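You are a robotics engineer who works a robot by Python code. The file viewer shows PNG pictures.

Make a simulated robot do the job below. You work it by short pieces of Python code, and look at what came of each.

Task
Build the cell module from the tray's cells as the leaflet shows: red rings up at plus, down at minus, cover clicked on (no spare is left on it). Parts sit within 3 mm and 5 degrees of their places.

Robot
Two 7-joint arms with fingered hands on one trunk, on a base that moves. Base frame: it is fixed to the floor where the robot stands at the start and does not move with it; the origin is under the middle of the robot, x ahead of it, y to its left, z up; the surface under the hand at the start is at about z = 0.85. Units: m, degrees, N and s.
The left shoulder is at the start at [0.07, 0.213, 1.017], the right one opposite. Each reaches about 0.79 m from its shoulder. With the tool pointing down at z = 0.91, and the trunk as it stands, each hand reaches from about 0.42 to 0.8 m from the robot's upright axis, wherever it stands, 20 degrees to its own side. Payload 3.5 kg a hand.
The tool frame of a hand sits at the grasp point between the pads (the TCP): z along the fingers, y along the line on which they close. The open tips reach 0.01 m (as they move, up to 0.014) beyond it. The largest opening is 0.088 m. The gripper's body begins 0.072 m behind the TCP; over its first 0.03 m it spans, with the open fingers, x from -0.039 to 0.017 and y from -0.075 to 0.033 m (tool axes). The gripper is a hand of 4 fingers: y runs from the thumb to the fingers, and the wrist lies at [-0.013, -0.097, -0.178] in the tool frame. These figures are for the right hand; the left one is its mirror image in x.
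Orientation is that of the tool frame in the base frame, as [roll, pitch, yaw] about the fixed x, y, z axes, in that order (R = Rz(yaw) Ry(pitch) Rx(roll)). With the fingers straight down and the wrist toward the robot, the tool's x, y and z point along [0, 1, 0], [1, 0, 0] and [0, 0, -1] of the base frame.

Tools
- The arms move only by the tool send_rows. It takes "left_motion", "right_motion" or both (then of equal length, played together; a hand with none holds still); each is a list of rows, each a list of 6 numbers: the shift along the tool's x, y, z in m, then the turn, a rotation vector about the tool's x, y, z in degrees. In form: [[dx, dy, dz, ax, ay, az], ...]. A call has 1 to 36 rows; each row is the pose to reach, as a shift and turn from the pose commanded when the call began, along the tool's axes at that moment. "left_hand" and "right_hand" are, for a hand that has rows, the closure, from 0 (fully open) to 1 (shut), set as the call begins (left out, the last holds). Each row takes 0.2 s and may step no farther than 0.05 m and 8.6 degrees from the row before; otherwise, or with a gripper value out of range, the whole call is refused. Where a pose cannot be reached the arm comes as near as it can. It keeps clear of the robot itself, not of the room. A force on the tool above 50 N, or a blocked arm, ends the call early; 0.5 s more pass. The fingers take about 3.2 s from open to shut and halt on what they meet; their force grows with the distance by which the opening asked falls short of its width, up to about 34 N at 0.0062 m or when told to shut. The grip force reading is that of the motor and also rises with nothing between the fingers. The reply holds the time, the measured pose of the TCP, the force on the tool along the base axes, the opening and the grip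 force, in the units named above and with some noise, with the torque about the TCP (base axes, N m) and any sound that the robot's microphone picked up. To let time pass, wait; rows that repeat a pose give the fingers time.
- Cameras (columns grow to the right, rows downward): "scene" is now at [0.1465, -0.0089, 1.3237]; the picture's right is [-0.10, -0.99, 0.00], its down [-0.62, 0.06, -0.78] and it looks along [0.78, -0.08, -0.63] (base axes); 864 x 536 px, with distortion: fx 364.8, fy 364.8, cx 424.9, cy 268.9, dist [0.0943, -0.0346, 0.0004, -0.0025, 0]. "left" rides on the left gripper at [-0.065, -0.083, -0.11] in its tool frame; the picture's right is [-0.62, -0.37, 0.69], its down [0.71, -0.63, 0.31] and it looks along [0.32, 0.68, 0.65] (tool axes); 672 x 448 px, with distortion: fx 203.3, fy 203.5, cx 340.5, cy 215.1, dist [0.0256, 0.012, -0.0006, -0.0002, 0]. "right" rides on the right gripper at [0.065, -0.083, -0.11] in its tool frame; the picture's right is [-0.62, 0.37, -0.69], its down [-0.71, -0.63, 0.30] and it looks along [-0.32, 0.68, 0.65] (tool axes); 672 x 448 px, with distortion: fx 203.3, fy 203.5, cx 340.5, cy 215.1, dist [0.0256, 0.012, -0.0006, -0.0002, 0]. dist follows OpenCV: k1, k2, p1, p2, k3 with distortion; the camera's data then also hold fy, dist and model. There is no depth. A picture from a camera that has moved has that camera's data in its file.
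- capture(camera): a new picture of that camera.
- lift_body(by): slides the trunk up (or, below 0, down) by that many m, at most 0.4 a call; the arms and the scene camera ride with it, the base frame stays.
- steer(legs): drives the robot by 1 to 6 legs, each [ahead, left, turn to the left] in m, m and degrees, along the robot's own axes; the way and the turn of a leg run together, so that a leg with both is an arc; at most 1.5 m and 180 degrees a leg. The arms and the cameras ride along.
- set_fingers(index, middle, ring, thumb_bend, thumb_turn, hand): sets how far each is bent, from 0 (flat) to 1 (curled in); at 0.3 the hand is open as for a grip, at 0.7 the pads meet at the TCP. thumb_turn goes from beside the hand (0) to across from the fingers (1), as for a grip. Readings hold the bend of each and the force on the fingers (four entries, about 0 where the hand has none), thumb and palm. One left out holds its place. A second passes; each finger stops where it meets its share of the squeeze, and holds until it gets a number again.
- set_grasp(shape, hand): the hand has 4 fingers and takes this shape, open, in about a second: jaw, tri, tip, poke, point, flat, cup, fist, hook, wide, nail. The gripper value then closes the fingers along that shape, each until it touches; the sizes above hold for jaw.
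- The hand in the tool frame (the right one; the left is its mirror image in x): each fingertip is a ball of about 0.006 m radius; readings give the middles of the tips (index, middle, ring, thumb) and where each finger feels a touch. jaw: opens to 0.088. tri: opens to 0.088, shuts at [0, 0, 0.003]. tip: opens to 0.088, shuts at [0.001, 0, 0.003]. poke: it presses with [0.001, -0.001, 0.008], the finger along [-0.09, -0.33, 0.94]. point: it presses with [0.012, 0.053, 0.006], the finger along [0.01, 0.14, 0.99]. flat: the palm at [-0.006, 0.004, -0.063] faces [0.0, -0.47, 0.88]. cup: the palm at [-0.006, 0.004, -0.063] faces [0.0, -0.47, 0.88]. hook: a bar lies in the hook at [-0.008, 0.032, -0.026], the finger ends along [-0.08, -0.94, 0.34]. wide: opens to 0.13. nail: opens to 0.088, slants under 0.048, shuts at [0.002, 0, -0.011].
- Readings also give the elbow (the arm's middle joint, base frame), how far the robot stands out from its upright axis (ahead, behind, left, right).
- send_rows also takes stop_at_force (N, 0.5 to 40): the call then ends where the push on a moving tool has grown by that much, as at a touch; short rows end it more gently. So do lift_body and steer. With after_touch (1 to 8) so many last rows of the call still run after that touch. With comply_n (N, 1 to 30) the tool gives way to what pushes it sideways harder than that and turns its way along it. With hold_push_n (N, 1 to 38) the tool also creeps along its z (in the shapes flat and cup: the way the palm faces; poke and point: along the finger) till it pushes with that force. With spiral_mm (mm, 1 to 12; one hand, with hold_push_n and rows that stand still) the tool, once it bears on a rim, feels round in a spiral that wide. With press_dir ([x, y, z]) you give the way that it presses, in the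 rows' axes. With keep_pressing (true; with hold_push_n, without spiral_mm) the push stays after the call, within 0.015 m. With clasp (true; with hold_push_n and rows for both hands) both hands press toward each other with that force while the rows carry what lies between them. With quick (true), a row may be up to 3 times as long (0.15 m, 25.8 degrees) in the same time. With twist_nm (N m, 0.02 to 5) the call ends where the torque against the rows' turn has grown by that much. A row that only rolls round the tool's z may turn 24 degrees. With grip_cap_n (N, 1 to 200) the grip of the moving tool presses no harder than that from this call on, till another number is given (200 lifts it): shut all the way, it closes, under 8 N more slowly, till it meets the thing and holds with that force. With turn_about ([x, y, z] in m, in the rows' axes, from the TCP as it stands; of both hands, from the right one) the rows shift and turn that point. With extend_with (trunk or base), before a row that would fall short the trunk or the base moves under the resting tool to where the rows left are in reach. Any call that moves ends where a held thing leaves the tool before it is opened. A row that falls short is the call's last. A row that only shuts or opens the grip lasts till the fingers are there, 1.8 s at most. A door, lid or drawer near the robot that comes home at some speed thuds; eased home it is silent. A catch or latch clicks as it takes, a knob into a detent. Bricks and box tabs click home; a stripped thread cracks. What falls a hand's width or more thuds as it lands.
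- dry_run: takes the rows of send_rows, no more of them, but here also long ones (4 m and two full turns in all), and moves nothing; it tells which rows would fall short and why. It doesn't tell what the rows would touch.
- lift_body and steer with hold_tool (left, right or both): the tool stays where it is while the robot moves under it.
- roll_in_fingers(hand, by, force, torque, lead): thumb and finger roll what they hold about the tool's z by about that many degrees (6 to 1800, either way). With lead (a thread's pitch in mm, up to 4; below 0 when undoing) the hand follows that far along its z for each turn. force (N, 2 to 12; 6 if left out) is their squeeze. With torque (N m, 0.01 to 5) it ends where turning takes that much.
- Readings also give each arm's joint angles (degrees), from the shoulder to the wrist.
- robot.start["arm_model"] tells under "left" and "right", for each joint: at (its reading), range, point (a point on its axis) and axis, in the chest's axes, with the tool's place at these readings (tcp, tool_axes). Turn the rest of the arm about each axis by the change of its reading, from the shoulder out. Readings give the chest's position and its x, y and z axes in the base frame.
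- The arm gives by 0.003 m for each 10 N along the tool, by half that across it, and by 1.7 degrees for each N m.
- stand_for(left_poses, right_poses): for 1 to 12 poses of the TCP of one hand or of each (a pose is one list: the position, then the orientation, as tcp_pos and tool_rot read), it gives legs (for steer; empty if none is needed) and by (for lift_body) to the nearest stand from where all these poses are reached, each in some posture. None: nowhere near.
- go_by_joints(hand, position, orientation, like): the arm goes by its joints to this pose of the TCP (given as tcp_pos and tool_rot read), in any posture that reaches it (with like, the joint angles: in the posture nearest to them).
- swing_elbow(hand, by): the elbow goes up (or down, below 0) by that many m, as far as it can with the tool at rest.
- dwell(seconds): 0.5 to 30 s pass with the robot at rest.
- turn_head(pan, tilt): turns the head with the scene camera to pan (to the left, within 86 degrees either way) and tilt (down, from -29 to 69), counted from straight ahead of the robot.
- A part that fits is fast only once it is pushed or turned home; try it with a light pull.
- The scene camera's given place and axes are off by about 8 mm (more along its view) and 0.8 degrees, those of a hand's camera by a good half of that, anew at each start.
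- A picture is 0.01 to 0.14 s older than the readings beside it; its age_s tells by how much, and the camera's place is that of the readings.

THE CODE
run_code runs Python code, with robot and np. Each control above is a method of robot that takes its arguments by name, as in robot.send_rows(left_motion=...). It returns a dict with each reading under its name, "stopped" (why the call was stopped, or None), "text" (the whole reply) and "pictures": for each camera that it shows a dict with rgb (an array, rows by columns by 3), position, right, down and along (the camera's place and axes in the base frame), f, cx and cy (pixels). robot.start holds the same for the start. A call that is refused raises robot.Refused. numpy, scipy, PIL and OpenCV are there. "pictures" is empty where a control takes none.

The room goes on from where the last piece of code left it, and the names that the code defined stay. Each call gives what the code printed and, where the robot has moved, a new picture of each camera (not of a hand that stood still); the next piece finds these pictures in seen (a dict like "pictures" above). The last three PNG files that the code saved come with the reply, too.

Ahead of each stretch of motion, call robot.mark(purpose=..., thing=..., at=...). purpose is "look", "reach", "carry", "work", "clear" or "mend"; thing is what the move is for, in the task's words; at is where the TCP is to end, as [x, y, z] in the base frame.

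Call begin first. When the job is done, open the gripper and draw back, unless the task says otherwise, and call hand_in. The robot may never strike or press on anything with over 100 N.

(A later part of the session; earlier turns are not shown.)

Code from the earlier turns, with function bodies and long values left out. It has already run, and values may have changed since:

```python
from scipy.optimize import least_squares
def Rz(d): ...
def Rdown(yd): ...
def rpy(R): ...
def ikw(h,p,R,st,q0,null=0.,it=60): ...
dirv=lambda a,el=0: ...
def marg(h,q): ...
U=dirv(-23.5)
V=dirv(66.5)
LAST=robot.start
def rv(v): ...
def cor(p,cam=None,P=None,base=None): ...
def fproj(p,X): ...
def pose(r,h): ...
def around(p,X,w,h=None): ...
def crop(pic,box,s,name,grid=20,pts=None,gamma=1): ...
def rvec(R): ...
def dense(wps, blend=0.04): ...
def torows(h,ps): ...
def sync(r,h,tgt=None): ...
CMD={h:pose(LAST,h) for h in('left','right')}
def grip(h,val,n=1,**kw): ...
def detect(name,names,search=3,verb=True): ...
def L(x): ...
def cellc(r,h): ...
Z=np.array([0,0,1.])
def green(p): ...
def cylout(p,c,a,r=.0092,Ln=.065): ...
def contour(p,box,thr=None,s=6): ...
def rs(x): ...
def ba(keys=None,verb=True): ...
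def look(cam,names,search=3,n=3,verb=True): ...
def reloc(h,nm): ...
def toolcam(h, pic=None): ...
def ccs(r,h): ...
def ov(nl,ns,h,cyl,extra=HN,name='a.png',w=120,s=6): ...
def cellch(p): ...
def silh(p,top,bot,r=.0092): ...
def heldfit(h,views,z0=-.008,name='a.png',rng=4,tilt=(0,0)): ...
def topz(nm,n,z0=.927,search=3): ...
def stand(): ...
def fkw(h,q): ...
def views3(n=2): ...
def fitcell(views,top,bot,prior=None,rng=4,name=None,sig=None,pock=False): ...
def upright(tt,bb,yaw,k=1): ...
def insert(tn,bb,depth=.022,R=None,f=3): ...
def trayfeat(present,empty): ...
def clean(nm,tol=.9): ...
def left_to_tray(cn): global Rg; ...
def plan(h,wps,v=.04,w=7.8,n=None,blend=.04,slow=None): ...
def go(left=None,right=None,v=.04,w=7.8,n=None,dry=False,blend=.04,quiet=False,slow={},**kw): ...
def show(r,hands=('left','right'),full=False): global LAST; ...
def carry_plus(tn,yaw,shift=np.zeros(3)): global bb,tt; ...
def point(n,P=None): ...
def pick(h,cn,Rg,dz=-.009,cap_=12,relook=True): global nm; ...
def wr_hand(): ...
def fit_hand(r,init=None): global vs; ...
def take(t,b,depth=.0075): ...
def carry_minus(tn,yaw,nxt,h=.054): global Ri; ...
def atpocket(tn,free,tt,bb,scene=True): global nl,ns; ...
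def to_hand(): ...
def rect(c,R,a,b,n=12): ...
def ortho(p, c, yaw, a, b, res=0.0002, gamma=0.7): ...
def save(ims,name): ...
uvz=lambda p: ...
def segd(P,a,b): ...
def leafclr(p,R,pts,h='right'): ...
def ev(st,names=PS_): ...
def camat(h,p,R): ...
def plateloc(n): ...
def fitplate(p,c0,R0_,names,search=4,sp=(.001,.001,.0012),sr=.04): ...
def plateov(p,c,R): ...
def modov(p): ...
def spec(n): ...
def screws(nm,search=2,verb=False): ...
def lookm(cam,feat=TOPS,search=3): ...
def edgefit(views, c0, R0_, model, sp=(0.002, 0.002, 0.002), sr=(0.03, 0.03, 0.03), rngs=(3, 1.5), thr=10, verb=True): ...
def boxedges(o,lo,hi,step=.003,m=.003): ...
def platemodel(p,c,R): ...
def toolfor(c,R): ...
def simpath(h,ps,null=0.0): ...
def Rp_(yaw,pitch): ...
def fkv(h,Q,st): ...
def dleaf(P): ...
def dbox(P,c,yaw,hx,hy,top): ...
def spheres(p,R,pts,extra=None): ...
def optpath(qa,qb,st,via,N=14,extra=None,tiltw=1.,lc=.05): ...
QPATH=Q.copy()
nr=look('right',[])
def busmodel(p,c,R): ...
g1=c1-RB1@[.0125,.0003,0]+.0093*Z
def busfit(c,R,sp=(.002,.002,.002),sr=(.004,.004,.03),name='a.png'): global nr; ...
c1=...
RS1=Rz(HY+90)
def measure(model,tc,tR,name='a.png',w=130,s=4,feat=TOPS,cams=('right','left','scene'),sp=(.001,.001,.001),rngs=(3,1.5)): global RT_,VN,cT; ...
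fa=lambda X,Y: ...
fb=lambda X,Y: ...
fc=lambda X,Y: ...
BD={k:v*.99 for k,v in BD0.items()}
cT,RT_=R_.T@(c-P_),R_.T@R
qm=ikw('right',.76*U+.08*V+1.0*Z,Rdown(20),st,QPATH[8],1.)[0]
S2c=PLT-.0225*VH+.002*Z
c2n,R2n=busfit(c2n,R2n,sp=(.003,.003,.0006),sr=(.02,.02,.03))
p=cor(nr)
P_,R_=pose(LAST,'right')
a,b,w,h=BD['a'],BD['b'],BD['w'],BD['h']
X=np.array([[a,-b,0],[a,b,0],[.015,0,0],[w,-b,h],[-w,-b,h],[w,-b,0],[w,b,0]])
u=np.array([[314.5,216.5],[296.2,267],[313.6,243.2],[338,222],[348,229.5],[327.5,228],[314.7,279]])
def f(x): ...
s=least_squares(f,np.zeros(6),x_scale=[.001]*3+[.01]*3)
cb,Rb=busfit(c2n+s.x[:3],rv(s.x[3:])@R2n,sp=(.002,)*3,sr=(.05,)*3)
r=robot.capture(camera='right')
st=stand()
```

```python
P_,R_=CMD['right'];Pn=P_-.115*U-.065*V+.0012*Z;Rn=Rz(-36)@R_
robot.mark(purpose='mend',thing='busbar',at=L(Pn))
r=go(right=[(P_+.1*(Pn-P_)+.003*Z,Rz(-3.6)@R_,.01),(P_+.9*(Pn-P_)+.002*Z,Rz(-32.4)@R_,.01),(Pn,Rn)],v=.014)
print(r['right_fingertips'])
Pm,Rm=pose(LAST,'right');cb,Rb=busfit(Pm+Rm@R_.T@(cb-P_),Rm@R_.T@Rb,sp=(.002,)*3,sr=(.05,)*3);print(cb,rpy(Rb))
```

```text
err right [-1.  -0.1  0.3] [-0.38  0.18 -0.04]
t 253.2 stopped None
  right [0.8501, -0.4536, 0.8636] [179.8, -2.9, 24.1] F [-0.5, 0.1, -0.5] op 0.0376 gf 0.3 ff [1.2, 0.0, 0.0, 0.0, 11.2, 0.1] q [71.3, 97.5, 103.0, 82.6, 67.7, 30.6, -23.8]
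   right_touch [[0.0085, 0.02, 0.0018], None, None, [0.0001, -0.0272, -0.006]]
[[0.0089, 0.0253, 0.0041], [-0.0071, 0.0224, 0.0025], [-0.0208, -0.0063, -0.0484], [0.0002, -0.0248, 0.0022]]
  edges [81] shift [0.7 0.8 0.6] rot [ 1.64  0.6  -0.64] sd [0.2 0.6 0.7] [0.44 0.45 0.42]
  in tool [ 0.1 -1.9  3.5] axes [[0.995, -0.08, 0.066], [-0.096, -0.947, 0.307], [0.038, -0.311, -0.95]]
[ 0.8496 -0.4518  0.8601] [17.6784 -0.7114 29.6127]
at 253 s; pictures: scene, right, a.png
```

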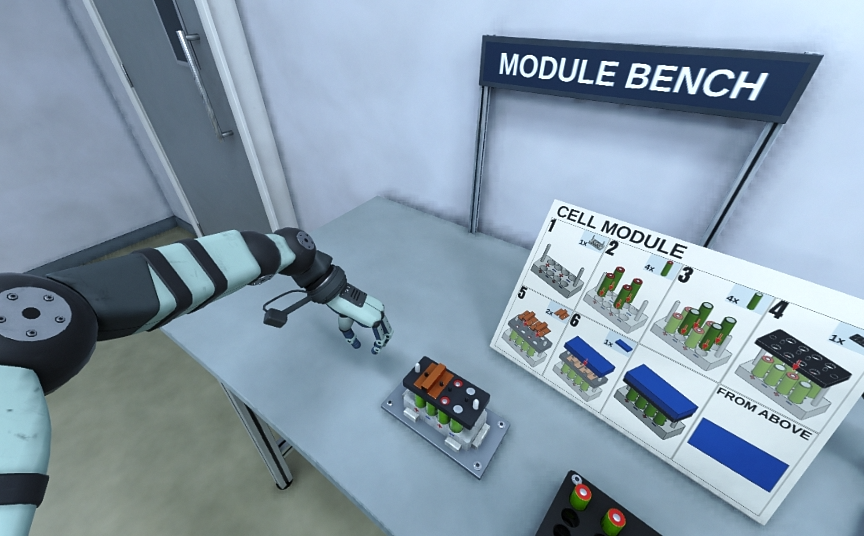

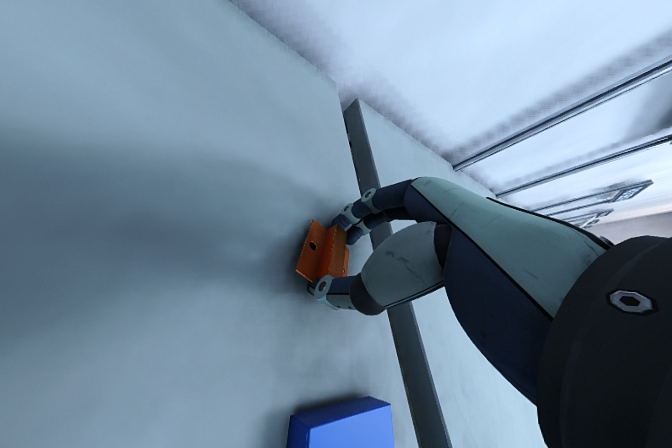

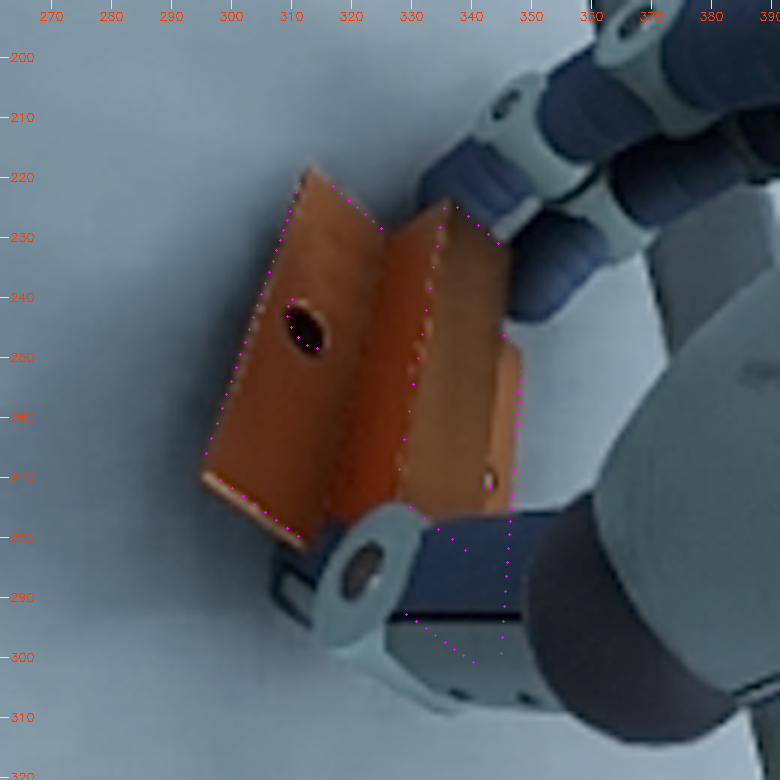

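```python
P_,R_=CMD['right']
r=go(right=[(P_-.001*Z,R_)],n=3,right_hand=.25);print(r['right_fingertips'])
nr=look('right',[],verb=False);p=cor(nr);crop(p,around(p,[cb],150,150),5,'a.png',10,gamma=.7)
```

```text
err right [ 0.7 -0.9  0.3] [-0.19  0.09 -0.02]
t 255.1 stopped None
  right [0.8513, -0.4545, 0.8628] [179.8, -2.9, 24.1] F [0.4, -0.3, 0.6] op 0.0669 gf 0.0 ff [0.0, 0.0, 0.1, 0.1, 0.1, 0.0] q [71.2, 97.5, 102.8, 82.5, 67.4, 30.6, -23.7]
[[0.0067, 0.039, 0.0043], [-0.0063, 0.0389, 0.0023], [-0.0212, -0.0057, -0.0472], [0.0001, -0.0401, 0.0037]]
at 255 s; pictures: scene, right, a.png
```

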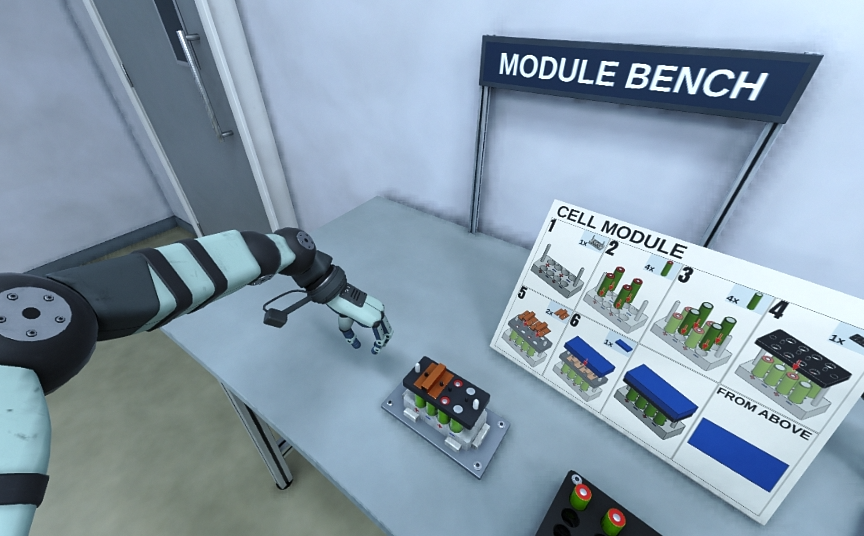

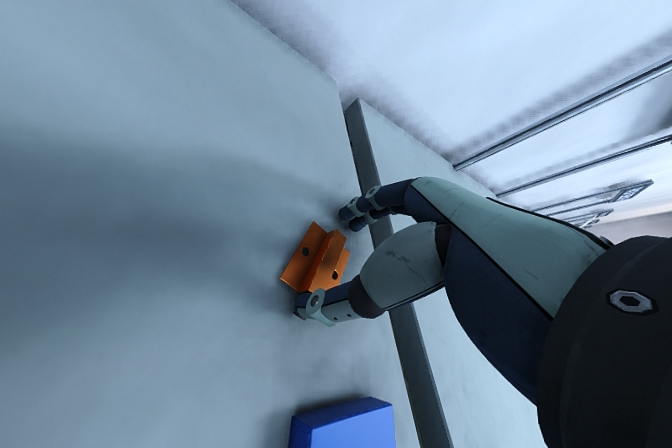

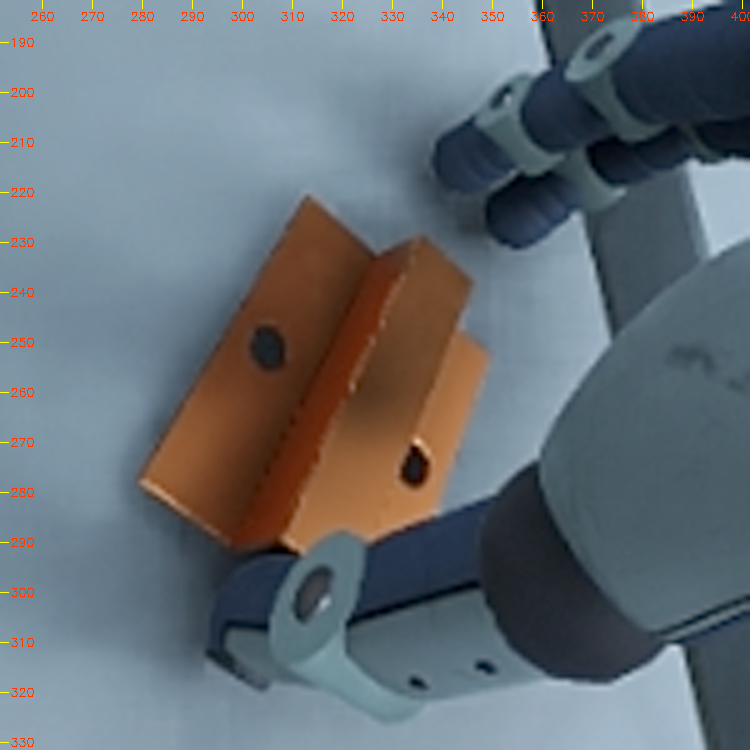

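```python
X=np.array([[a,-b,0],[a,b,0],[.015,0,0],[w,-b,h],[-w,-b,h],[-a,-b,0],[-.015,0,0]]);u=np.array([[313,220.5],[279.5,277.5],[305,251],[335.5,228.5],[346,238],[349.5,252],[334.3,274.3]])
def f(x):return (fproj(p,np.r_[x[:2],.8532]+X@Rz(x[2]).T)-u).ravel()
s=least_squares(f,[cb[0],cb[1],28],x_scale=[.001,.001,1]);print(s.fun.round(1),s.x)
cb,Rb=busfit(np.r_[s.x[:2],.8532],Rz(s.x[2]),sp=(.002,.002,.0006));yb=rpy(Rb)[2];print(cb,rpy(Rb),g1)
P_,R_=CMD['right'];Rg=Rdown(yb);pg=np.r_[cb[:2],.8627]+.0135*dirv(yb-90)
back=-.003*R_[:,1]
Wt=[(P_+back+.002*Z,R_,.002),(P_+back+.022*Z,R_,.006),((P_+pg)/2+.03*Z,Rdown(yb-47),.01),(pg+.02*Z,Rg)]
go(right=Wt,v=.015,dry=True)
for nl in(0,.3):simpath('right',plan('right',Wt,.015),nl)
```

```text
[ 0.2  0.4  1.  -0.3  0.  -0.3 -0.5  0.4 -0.6  0.3 -0.7  0.3 -0.1 -0.3] [ 0.8481 -0.4487 28.3312]
  edges [90] shift [0.  0.8 1.2] rot [-0.13  0.07 -0.19] sd [0.1 0.3 0.4] [0.21 0.21 0.34]
  in tool [-0.6 -7.3  8.4] axes [[0.996, -0.071, 0.053], [-0.071, -0.997, 0.002], [0.052, -0.006, -0.999]]
[ 0.8482 -0.4479  0.8544] [-0.084   0.1268 28.1455] [ 0.8723 -0.4601  0.8625]
16 rows: every row is in reach
  leaf [ 51.  49.  41.  37.  36.  40.  46.  55.  66.  79.  92. 106. 121. 135. 146. 151.] maxerr 0.0 marg 0.0 q [   7.   99.  147.   48.   42.  -49. -122.] elbow [ 0.662 -0.089  1.152]
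  leaf [ 51.  49.  41.  37.  36.  40.  46.  55.  66.  79.  92. 106. 121. 135. 146. 151.] maxerr 0.0003 marg 9.0 q [ 117.   83.   51.   27.   67.  -45. -146.] elbow [ 0.69  -0.059  1.131]
at 255 s; pictures: scene, a.png
```

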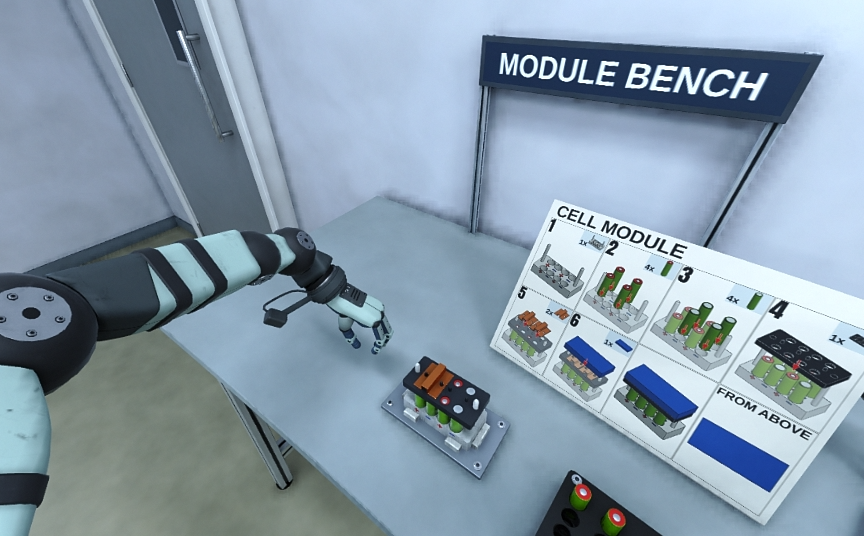

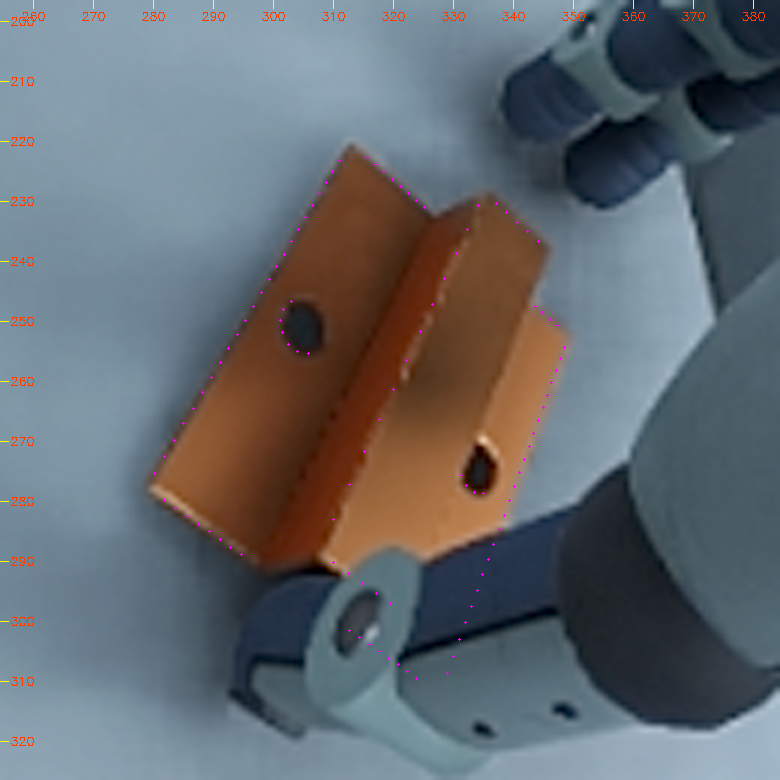

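```python
back=-.004*R_[:,1];pg=np.r_[cb[:2],.8632]+.0135*dirv(yb-90)
Wt=[(P_+back+.002*Z,R_,.002),(P_+back+.022*Z,R_,.006),((P_+pg)/2+.03*Z-.008*V,Rdown(yb-47),.01),(pg+.02*Z,Rg)]
robot.mark(purpose='reach',thing='busbar',at=L(pg))
r=go(right=Wt,v=.015)
cb,Rb=busfit(np.r_[cb[:2],.8535],Rz(yb),sp=(.003,.003,.0006));print(cb,rpy(Rb))
```

```text
err right [ 1.2 -0.4  1.9] [ 0.09  0.05 -0.25]
t 259.6 stopped None
  right [0.8557, -0.4602, 0.8851] [180.0, -0.1, 117.9] F [1.0, 0.1, -0.8] op 0.0668 gf 0.1 ff [0.0, 0.1, 0.0, 0.0, 0.1, 0.1] q [10.0, 98.8, 146.0, 47.4, 44.6, -48.8, -123.0]
  edges [107] shift [1.7 2.6 0.3] rot [ 0.   -0.07 -0.03] sd [0.3 0.1 0.4] [0.21 0.21 0.31]
  in tool [15.8  1.8 31.4] axes [[0.004, 1.0, 0.002], [1.0, -0.004, -0.001], [-0.001, 0.002, -1.0]]
[ 0.8499 -0.4454  0.8538] [-0.0304 -0.0623 28.1155]
at 260 s; pictures: scene, right, a.png
```

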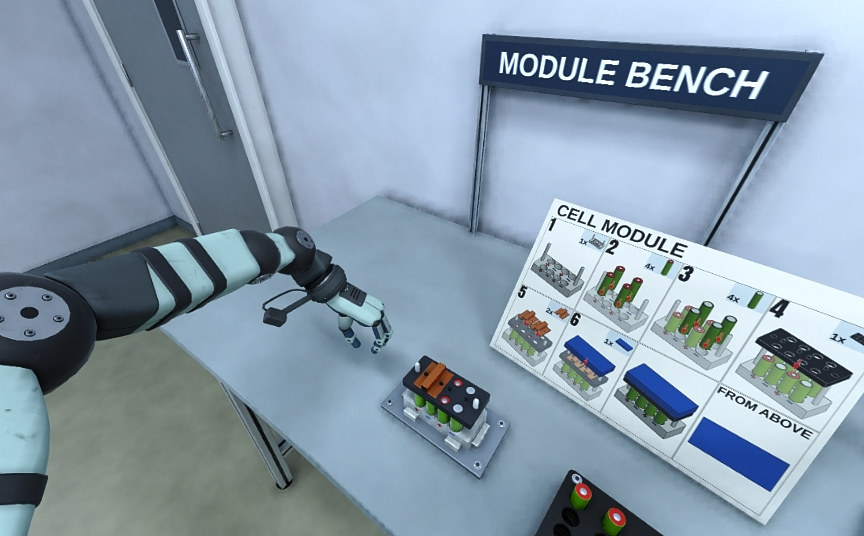

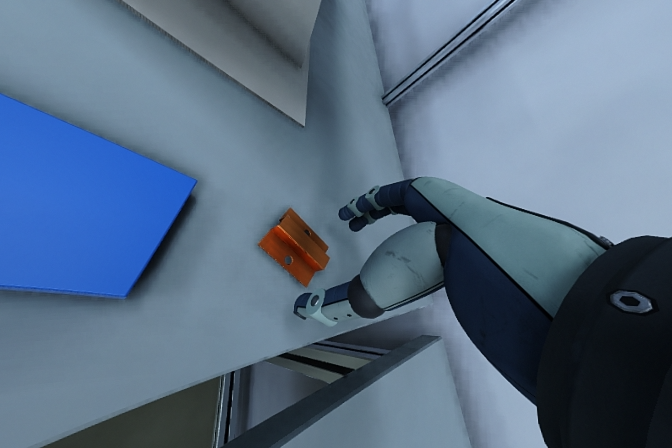

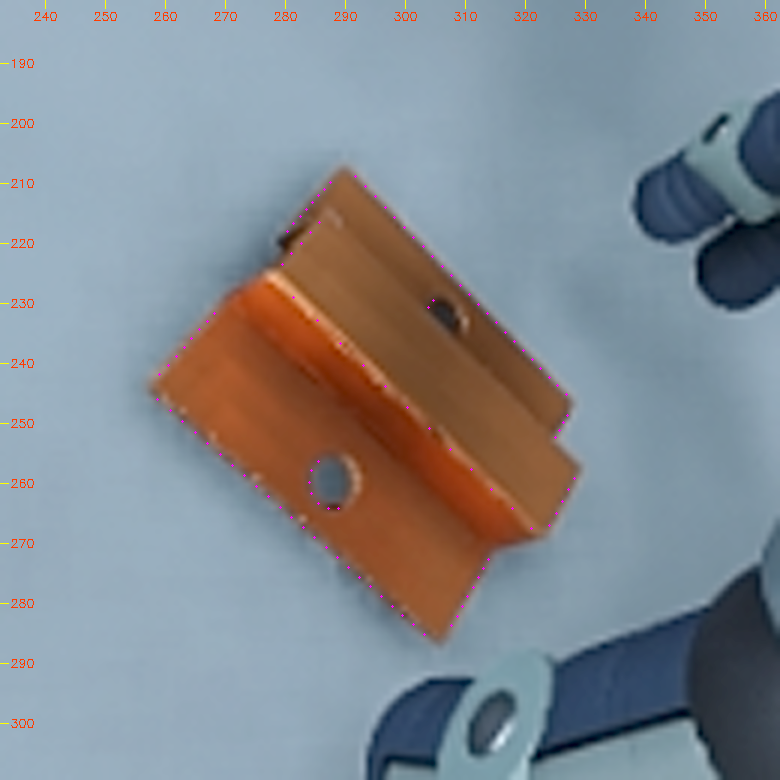

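```python
CVP1=nr
yb=rpy(Rb)[2];Rg=Rdown(yb);pg=cb+.0095*Z+.0128*dirv(yb-90)
r=go(right=[(pg+.012*Z,Rg,.004),(pg,Rg)],v=.003,right_hand=.72,stop_at_force=3);print(r['right_fingertips'],r['right_elbow'])
cb,Rb=busfit(cb,Rb,sp=(.003,.003,.0006));print(cb,rpy(Rb))
```

```text
err right [-2.2  2.6 -0.1] [ 0.18 -0.13 -0.02]
t 262.5 stopped stopped in row 10 (right hand): the force on the tool changed by as much as was asked; the commanded pose now lies on the row's line, as far along as the tool got
  right [0.8537, -0.4541, 0.8632] [179.8, -0.1, 118.1] F [1.0, 0.6, -0.4] op 0.0253 gf 0.0 ff [0.0, 0.2, 0.1, 0.0, 0.0, 0.0] q [13.5, 100.4, 131.9, 53.5, 27.0, -49.6, -110.1]
[[0.0069, 0.0177, 0.0032], [-0.0067, 0.0186, 0.0029], [-0.0214, -0.0059, -0.0459], [0.0011, -0.0192, 0.0026]] [0.5617, -0.3463, 1.1549]
  edges [86] shift [ 0.1 -1.1  0.6] rot [-0.04 -0.09  0.09] sd [0.3 0.1 0.4] [0.21 0.21 0.43]
  in tool [8.4 0.3 8.8] axes [[0.002, 1.0, 0.004], [1.0, -0.002, 0.001], [0.001, 0.004, -1.0]]
[ 0.85   -0.4465  0.8544] [-0.1116 -0.123  28.2096]
at 262 s; pictures: scene, right, a.png
```

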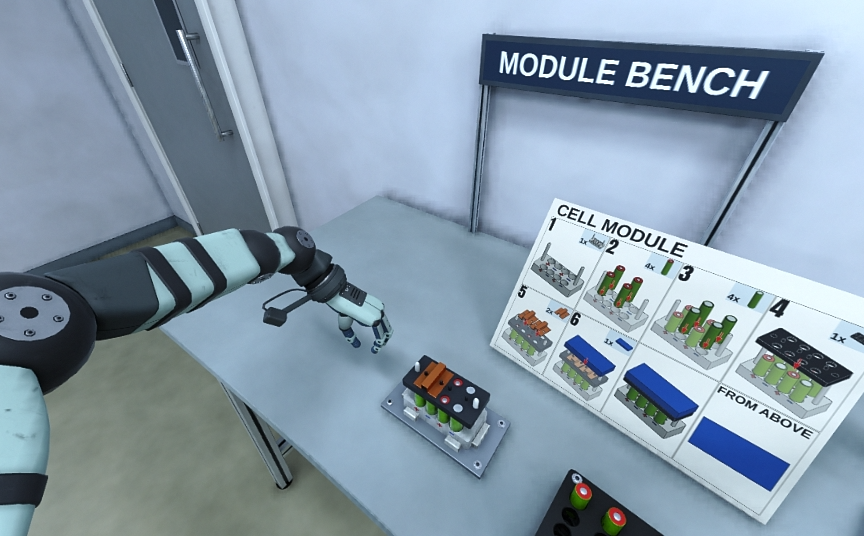

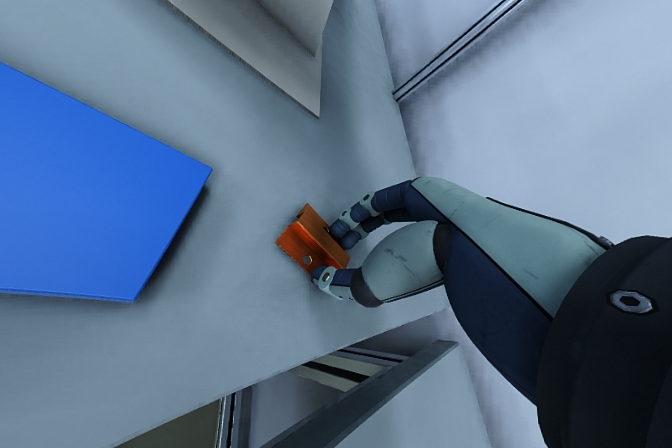

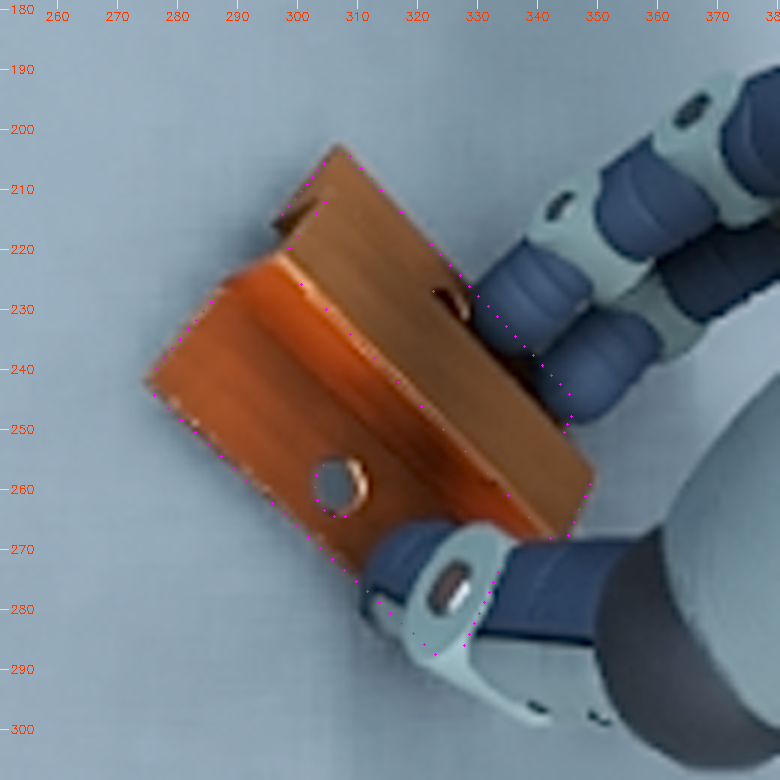

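```python
CVP2=nr
P_,R_=CMD['right'];d=np.array([-.0044,0,-.0003])
r=robot.send_rows(right_motion=[list(.6*d)+[0,0,0],list(d)+[0,0,0],list(d)+[0,0,0]],right_hand=.8,grip_cap_n=11);sync(r,'right',(P_+R_@d,R_));show(r,('right',))
cb,Rb=busfit(cb,Rb,sp=(.003,.003,.0006))
Pm,Rm=pose(LAST,'right');x=(Rm.T@(cb-Pm))[0]
if .0115<x<.0155:
    r=grip('right',.94,grip_cap_n=11);cb,Rb=busfit(cb,Rb,sp=(.002,.002,.0006),sr=(.02,.02,.03))
```

```text
err right [ 1.2 -1.5  0.5] [0. 0. 0.]
t 263.6 stopped None
  right [0.857, -0.4595, 0.864] [179.8, -0.1, 118.1] F [0.1, 0.3, 0.1] op 0.014 gf 3.0 ff [1.2, 1.1, 0.0, 0.0, 2.0, 0.0] q [8.6, 100.0, 136.0, 51.4, 26.5, -51.0, -109.9]
   right_touch [[0.0074, 0.0075, 0.0034], [-0.0084, 0.008, 0.0035], None, [-0.0002, -0.0037, 0.0012]]
  edges [86] shift [ 2.   2.4 -0.2] rot [-0.06  0.01  1.71] sd [0.3 0.1 0.4] [0.21 0.22 0.34]
  in tool [15.9  2.8  9.9] axes [[0.032, 0.999, 0.005], [0.999, -0.032, 0.002], [0.002, 0.004, -1.0]]
at 264 s; pictures: scene, right, a.png
```

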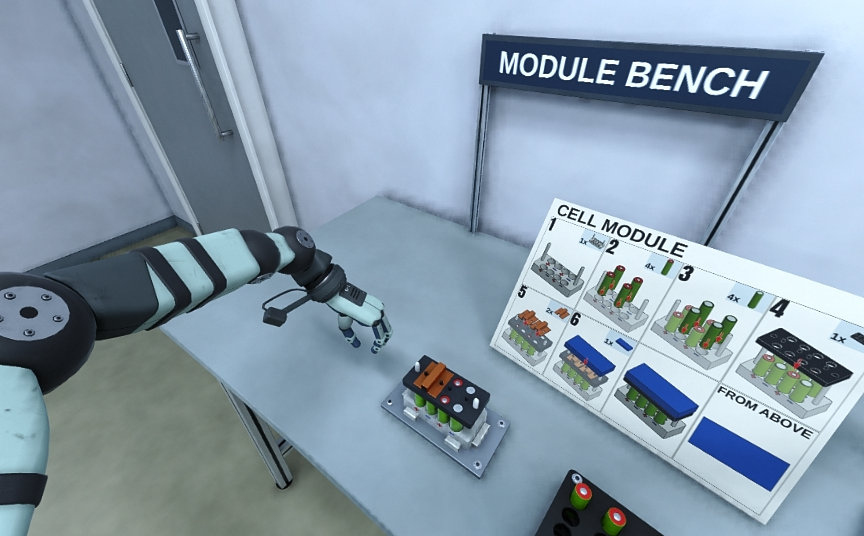

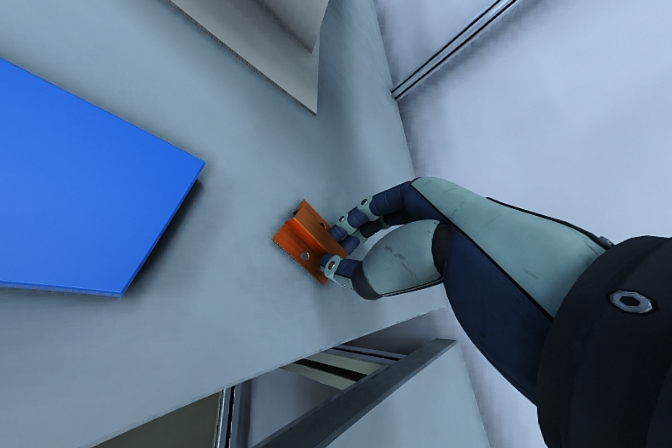

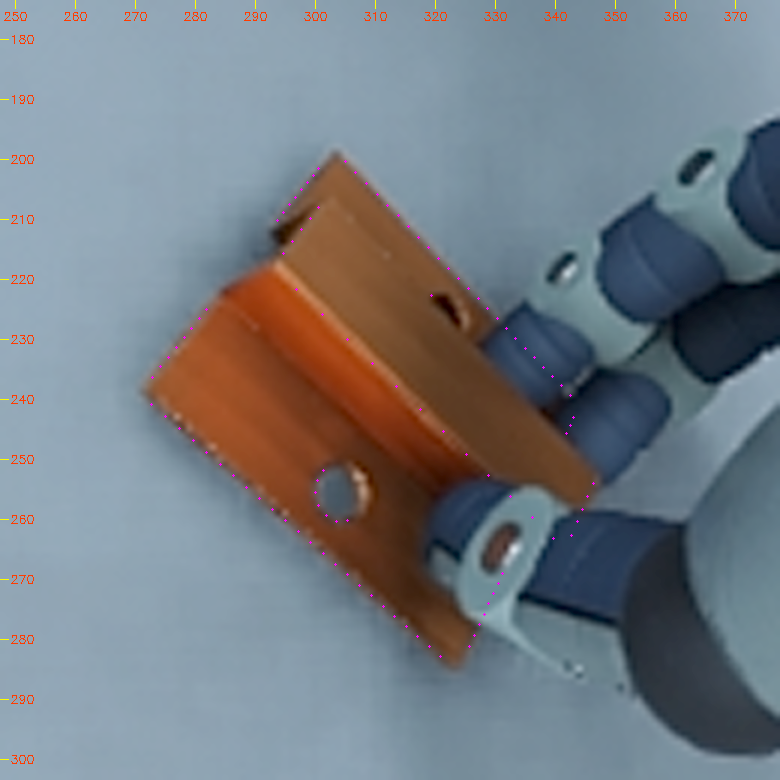

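```python
print(LAST['right_fingertips'])
P_,R_=CMD['right'];d=np.array([.0016,.001,.0004])
r=robot.send_rows(right_motion=[[0]*6,list(d)+[0,0,0]],right_hand=.76);sync(r,'right',(P_+R_@d,R_));show(r,('right',))
cb,Rb=busfit(cb,Rb,sp=(.003,.003,.0006))
Pm,Rm=pose(LAST,'right');x=(Rm.T@(cb-Pm))[0]
if .0115<x<.0150:
    r=grip('right',.94,grip_cap_n=11);cb,Rb=busfit(cb,Rb,sp=(.002,.002,.0006),sr=(.02,.02,.03))
```

```text
[[0.0069, 0.0115, 0.0022], [-0.0084, 0.0129, 0.003], [-0.0212, -0.0061, -0.0517], [0.0004, -0.0102, 0.0007]]
  err right [-0.   0.2  0.8] [0. 0. 0.]
t 265.1 stopped None
  right [0.8571, -0.4574, 0.8644] [179.8, -0.1, 118.1] F [0.6, -0.2, 0.5] op 0.0211 gf 0.0 ff [0.1, 0.6, 0.0, 0.0, 0.0, 0.0] q [8.7, 100.0, 136.1, 51.8, 26.5, -50.7, -109.8]
   right_touch [None, [-0.0099, 0.0147, 0.0109], None, None]
  edges [82] shift [-0.7 -1.4 -0. ] rot [-0.03 -0.03  0.73] sd [0.3 0.1 0.4] [0.22 0.22 0.4 ]
  in tool [13.3  0.4 10.3] axes [[0.045, 0.999, 0.005], [0.999, -0.045, 0.002], [0.002, 0.005, -1.0]]
  err right [0.1 0.4 0.2] [0. 0. 0.]
t 266.6 stopped None
  right [0.8572, -0.4571, 0.8642] [179.8, -0.1, 118.1] F [0.3, -0.8, 0.7] op 0.008 gf 10.8 ff [4.8, 5.4, 0.1, 0.1, 10.2, 0.0] q [8.7, 100.0, 136.1, 51.9, 26.5, -50.6, -109.8]
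   left_mean force [-0.23, 0.2, -0.11]
   right_mean force [0.26, 0.0, 0.64]
   right_touch [[0.008, 0.0048, 0.0032], [-0.0078, 0.0048, 0.0035], None, [0.0001, -0.0077, 0.0025]]
  tips [[0.0066, 0.0094, 0.0029], [-0.0087, 0.008, 0.0031], [-0.0215, -0.0058, -0.0509], [0.0002, -0.0107, 0.0026]]
  edges [85] shift [-0.7  0.2 -0.1] rot [ 0.31 -0.32 -3.02] sd [0.3 0.1 0.4] [0.53 0.56 0.4 ]
  in tool [13.5 -0.3 10.1] axes [[-0.008, 1.0, 0.003], [1.0, 0.008, -0.006], [-0.006, 0.003, -1.0]]
at 267 s; pictures: scene, right, a.png
```

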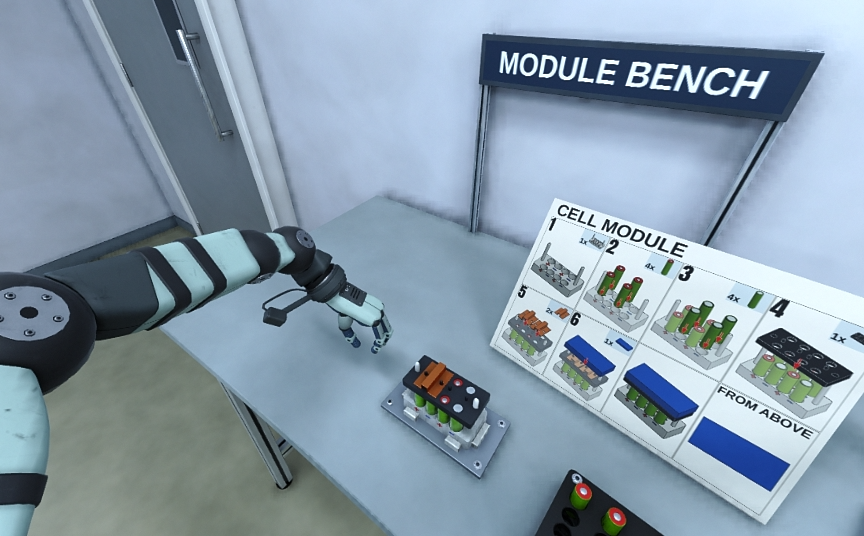

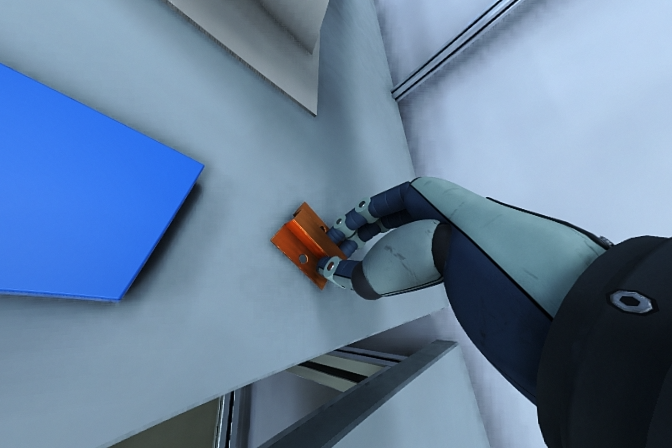

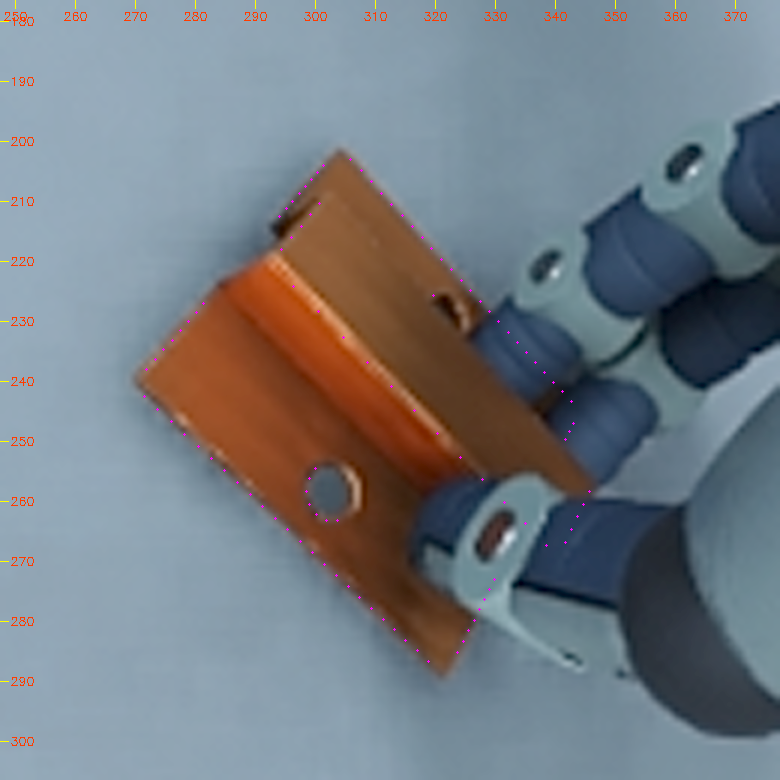

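```python
Pm,Rm=pose(LAST,'right');cT,RT_=Rm.T@(cb-Pm),Rm.T@Rb;cT[1]-=.0006;cT[2]-=.0006
st=stand();P0,R0c=CMD['right'];q0=np.array(LAST['right_joint angles'],float)
pup=P0+.04*Z-.008*U;qa=ikw('right',pup,R0c,st,q0)[0]
pf,Rf=toolfor(S2c+.02*Z,RS1);ph=pf+.035*Z
qb,e,_=ikw('right',ph,Rf,st,np.array([99,38,101,105,70,0,-67.]),0.);print(qa.round(),qb.round(),e)
Q,p,R=optpath(qa,qb,st,[qm],extra=np.array([[.014,0,.005,.035]]),tiltw=4.,lc=.06,N=16)
for i in range(len(Q)):print(uvz(p[i]),rpy(R[i]).round() ,Q[i].round())
WB2=[(P0+.012*Z,R0c,.006),(pup,R0c,.015)]+[(p[i],R[i],.025) for i in range(1,len(Q)-1)]+[(ph,Rf,.02),(pf,Rf)]
go(right=WB2,dry=True,v=.035,slow={'right':(.02,.008)})
for nl in(0,.3):o=simpath('right',plan('right',WB2,.035,7.8,None,.04,(.02,.008)),nl)
```

```text
[  15.  105.  133.   57.   30.  -50. -109.] [100.  45. 103. 114.  71.  -1. -66.] 1.1783191364403038e-07
  cost 59.1
  margins [68. 18. 14. 20. 13. 61. 56.] leaf [128. 105.  84.  65.  59.  58.  60.  60.  69.  79.  91. 105. 122. 140. 127. 128.] other [-11.  25.  55.  81. 100. 113. 118. 118. 112.  96.  86.  77.  72.  48.  23.   6.]
[ 0.96  -0.078  0.904] [180.  -0. 118.] [  15.  105.  133.   57.   30.  -50. -109.]
[ 0.93  -0.072  0.939] [180.  -2. 121.] [  26.  111.  127.   65.   36.  -52. -111.]
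[ 0.896 -0.065  0.969] [179.  -4. 123.] [  34.  117.  123.   73.   41.  -54. -113.]
[ 0.861 -0.055  0.994] [178.  -5. 126.] [  42.  123.  121.   81.   46.  -54. -115.]
[ 0.828 -0.04   1.014] [176.  -6. 129.] [  50.  127.  121.   89.   51.  -54. -116.]
[ 0.801 -0.012  1.027] [174.  -6. 132.] [  57.  129.  123.   97.   56.  -53. -115.]
[0.785 0.026 1.031] [173.  -7. 135.] [  64.  128.  125.  104.   59.  -49. -111.]
[0.776 0.072 1.031] [172.  -7. 138.] [  71.  123.  126.  111.   62.  -45. -105.]
[0.77  0.12  1.029] [171.  -7. 141.] [  77.  116.  125.  116.   64.  -40. -100.]
[0.764 0.171 1.027] [171.  -7. 145.] [ 83. 108. 123. 120.  65. -35. -94.]
[0.755 0.222 1.025] [171.  -7. 148.] [ 88. 100. 120. 122.  66. -29. -88.]
[0.745 0.274 1.023] [171.  -6. 150.] [ 92.  90. 116. 124.  66. -24. -83.]
[0.731 0.324 1.022] [172.  -5. 153.] [ 96.  80. 112. 124.  66. -18. -78.]
[0.713 0.373 1.019] [174.  -4. 155.] [100.  70. 107. 122.  66. -13. -73.]
[0.693 0.421 1.012] [176.  -2. 156.] [102.  58. 103. 120.  67.  -7. -69.]
[0.67  0.467 0.996] [-180.   -0.  157.] [100.  45. 103. 114.  71.  -1. -66.]
30 rows: every row is in reach
  leaf [149. 149. 148. 147. 140. 130. 115.  96.  81.  69.  58.  50.  47.  53.  62.  70.  77.  85.  94. 104. 114. 126. 120.  98.  95. 100. 104.  99.  97.
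  96.] maxerr 0.0 marg 0.0 q [ 82.  42. 121. 114.  81.   8. -71.] elbow [0.746 0.137 1.101]
  leaf [149. 149. 148. 147. 140. 130. 115.  96.  81.  69.  58.  50.  47.  53.  62.  70.  77.  85.  94. 104. 114. 126. 138. 151. 163. 174. 175. 170. 167.
 165.] maxerr 0.1719 marg 0.0 q [-18. 147. 147. 144. -44.  -2. -89.] elbow [0.64  0.051 1.338]
at 267 s; pictures: scene
```

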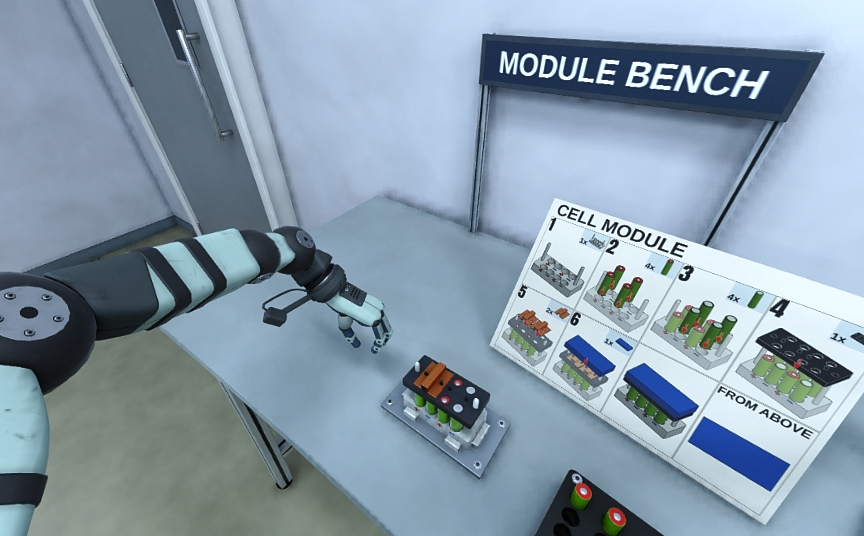

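```python
robot.mark(purpose='carry',thing='busbar',at=L(toolfor(S2c,RS1)[0]))
r=go(right=WB2,v=.035,slow={'right':(.02,.008)})
if r['stopped'] is None and np.linalg.norm(np.array(r['right_tcp_pos'])-pf)<.01:
    c,R=measure(busmodel,S2c,RS1,sp=(.002,)*3,w=110,s=5)
```

```text
err right [-2.5  0.9 -4. ] [-0.4   0.28  0.31]
t 273.4 stopped None
  right [0.7987, 0.1621, 0.9572] [-179.2, -0.3, 157.5] F [0.3, -0.7, -0.3] op 0.0085 gf 11.1 ff [4.5, 6.3, 0.1, 0.1, 11.6, 0.0] q [97.2, 46.7, 99.3, 117.2, 67.0, 2.8, -67.0]
   right_touch [[0.0077, 0.0047, 0.0026], [-0.0073, 0.0038, 0.0031], None, [-0.0002, -0.0076, 0.0021]]
  kept ['sNL', 'sNR', 'sFR']
  kept ['sNL', 'sNR', 'sFL']
  kept ['sNL', 'sNR', 'sFR']
  reloc [-0.9  0.3 -0.8] vs reading [-0.9  0.3 -0.8]
  edges [82] shift [1.  0.7 0.9] rot [-2.11 -0.24 -0.91] sd [0.4 0.3 0.6] [0.48 0.75 0.49]
  part-target [-3.   0.6 16.1] [-2.34 -0.89 -0.66]
  edges [79, 54, 91] shift [0.9 0.5 1. ] rot [-1.72 -0.9  -1.13] sd [0.1 0.1 0.1] [0.39 0.4  0.36]
  part-target [-2.9  0.4 16.2] [-1.72 -1.35 -0.88]
at 273 s; pictures: scene, right, a.png
```

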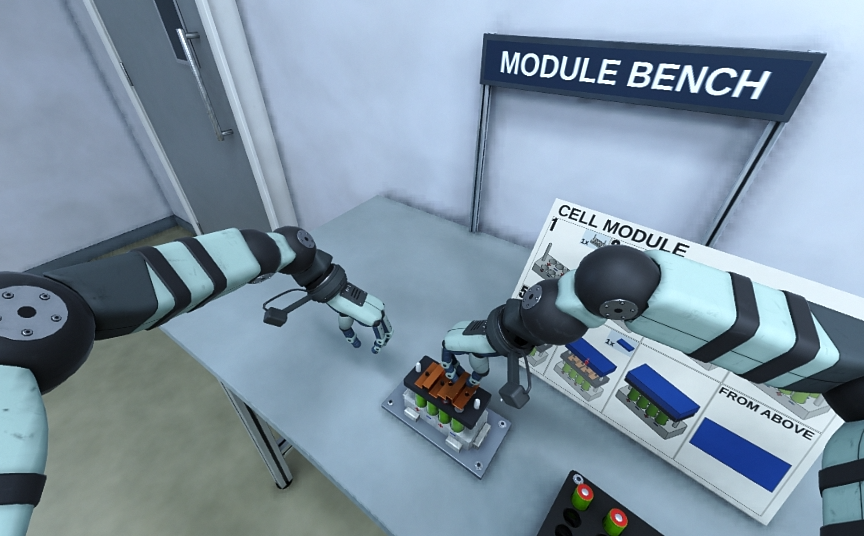

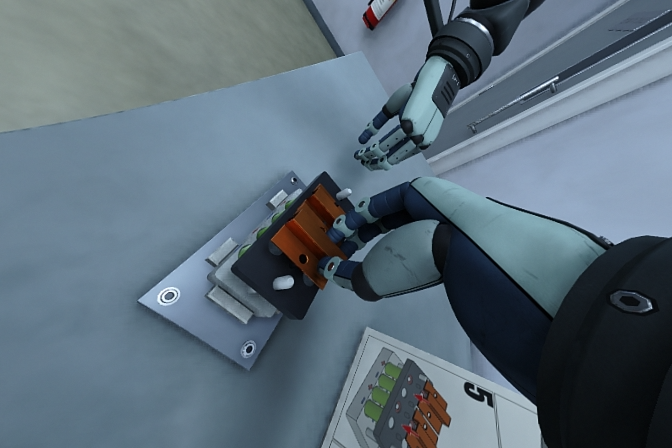

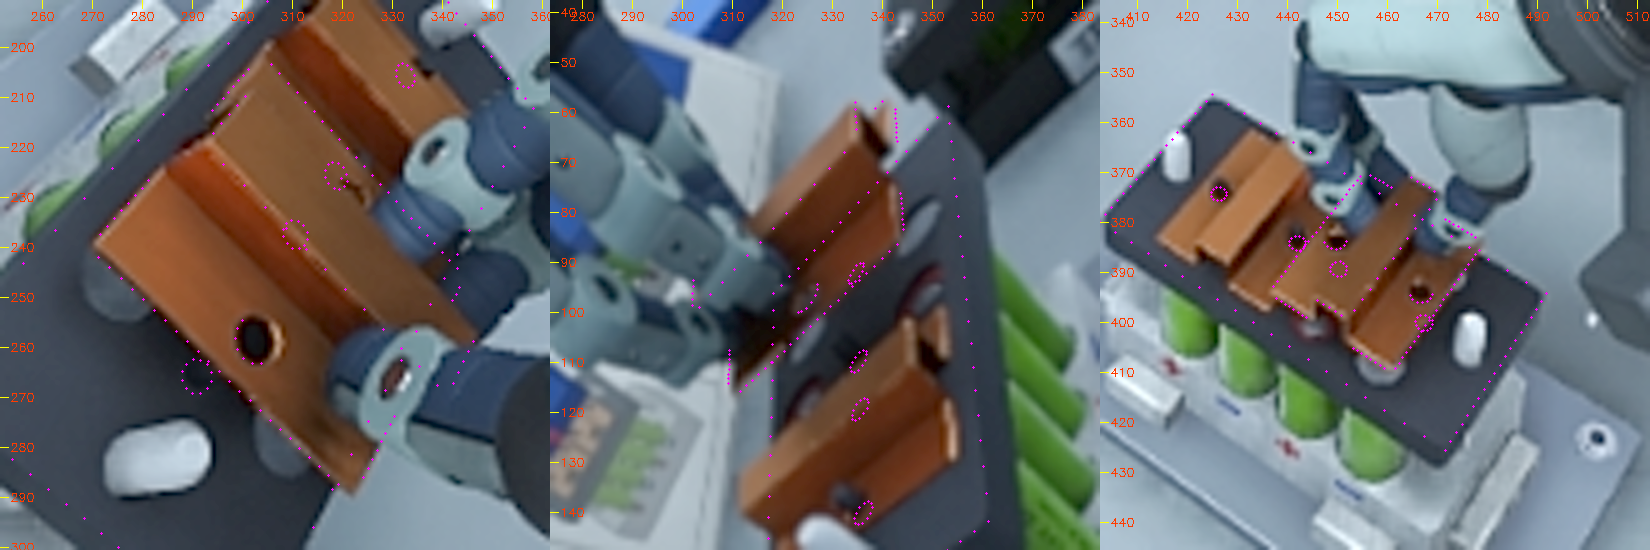

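```python
r=go(right=[toolfor(S2c+.0078*Z,RS1)],v=.004)
c,R=measure(busmodel,S2c,RS1,sp=(.002,)*3,w=110,s=5)
```

```text
err right [ 2.8 -0.9  0.7] [ 0.08 -0.53 -0.46]
t 275.3 stopped None
  right [0.8033, 0.1599, 0.9484] [178.8, -1.2, 157.9] F [0.9, -0.4, -0.8] op 0.009 gf 11.6 ff [4.4, 6.9, 0.0, 0.1, 11.8, 0.0] q [95.0, 49.4, 99.1, 117.6, 63.4, 3.1, -70.0]
   right_touch [[0.0074, 0.0042, 0.0039], [-0.0057, 0.0051, 0.0028], None, [-0.0001, -0.0082, 0.0018]]
  kept ['sNL', 'sNR', 'sFR']
  kept ['sNL', 'sNR', 'sFL']
  kept ['tn2', 'sNL', 'sNR', 'sFR']
  reloc [-1.5 -0.6 -0.4] vs reading [-1.5 -0.6 -0.4]
  edges [74] shift [-0.9 -0.2  0.4] rot [0.63 0.46 1.13] sd [0.4 0.3 0.6] [0.48 0.74 0.48]
  part-target [ 1.1 -1.3  8.4] [0.62 0.26 0.64]
  edges [77, 57, 84] shift [-1.4 -0.6  1.1] rot [0.83 0.71 1.43] sd [0.1 0.1 0.1] [0.4  0.36 0.33]
  part-target [ 0.8 -1.8  9.1] [0.71 0.56 0.94]
at 275 s; pictures: scene, right, a.png
```

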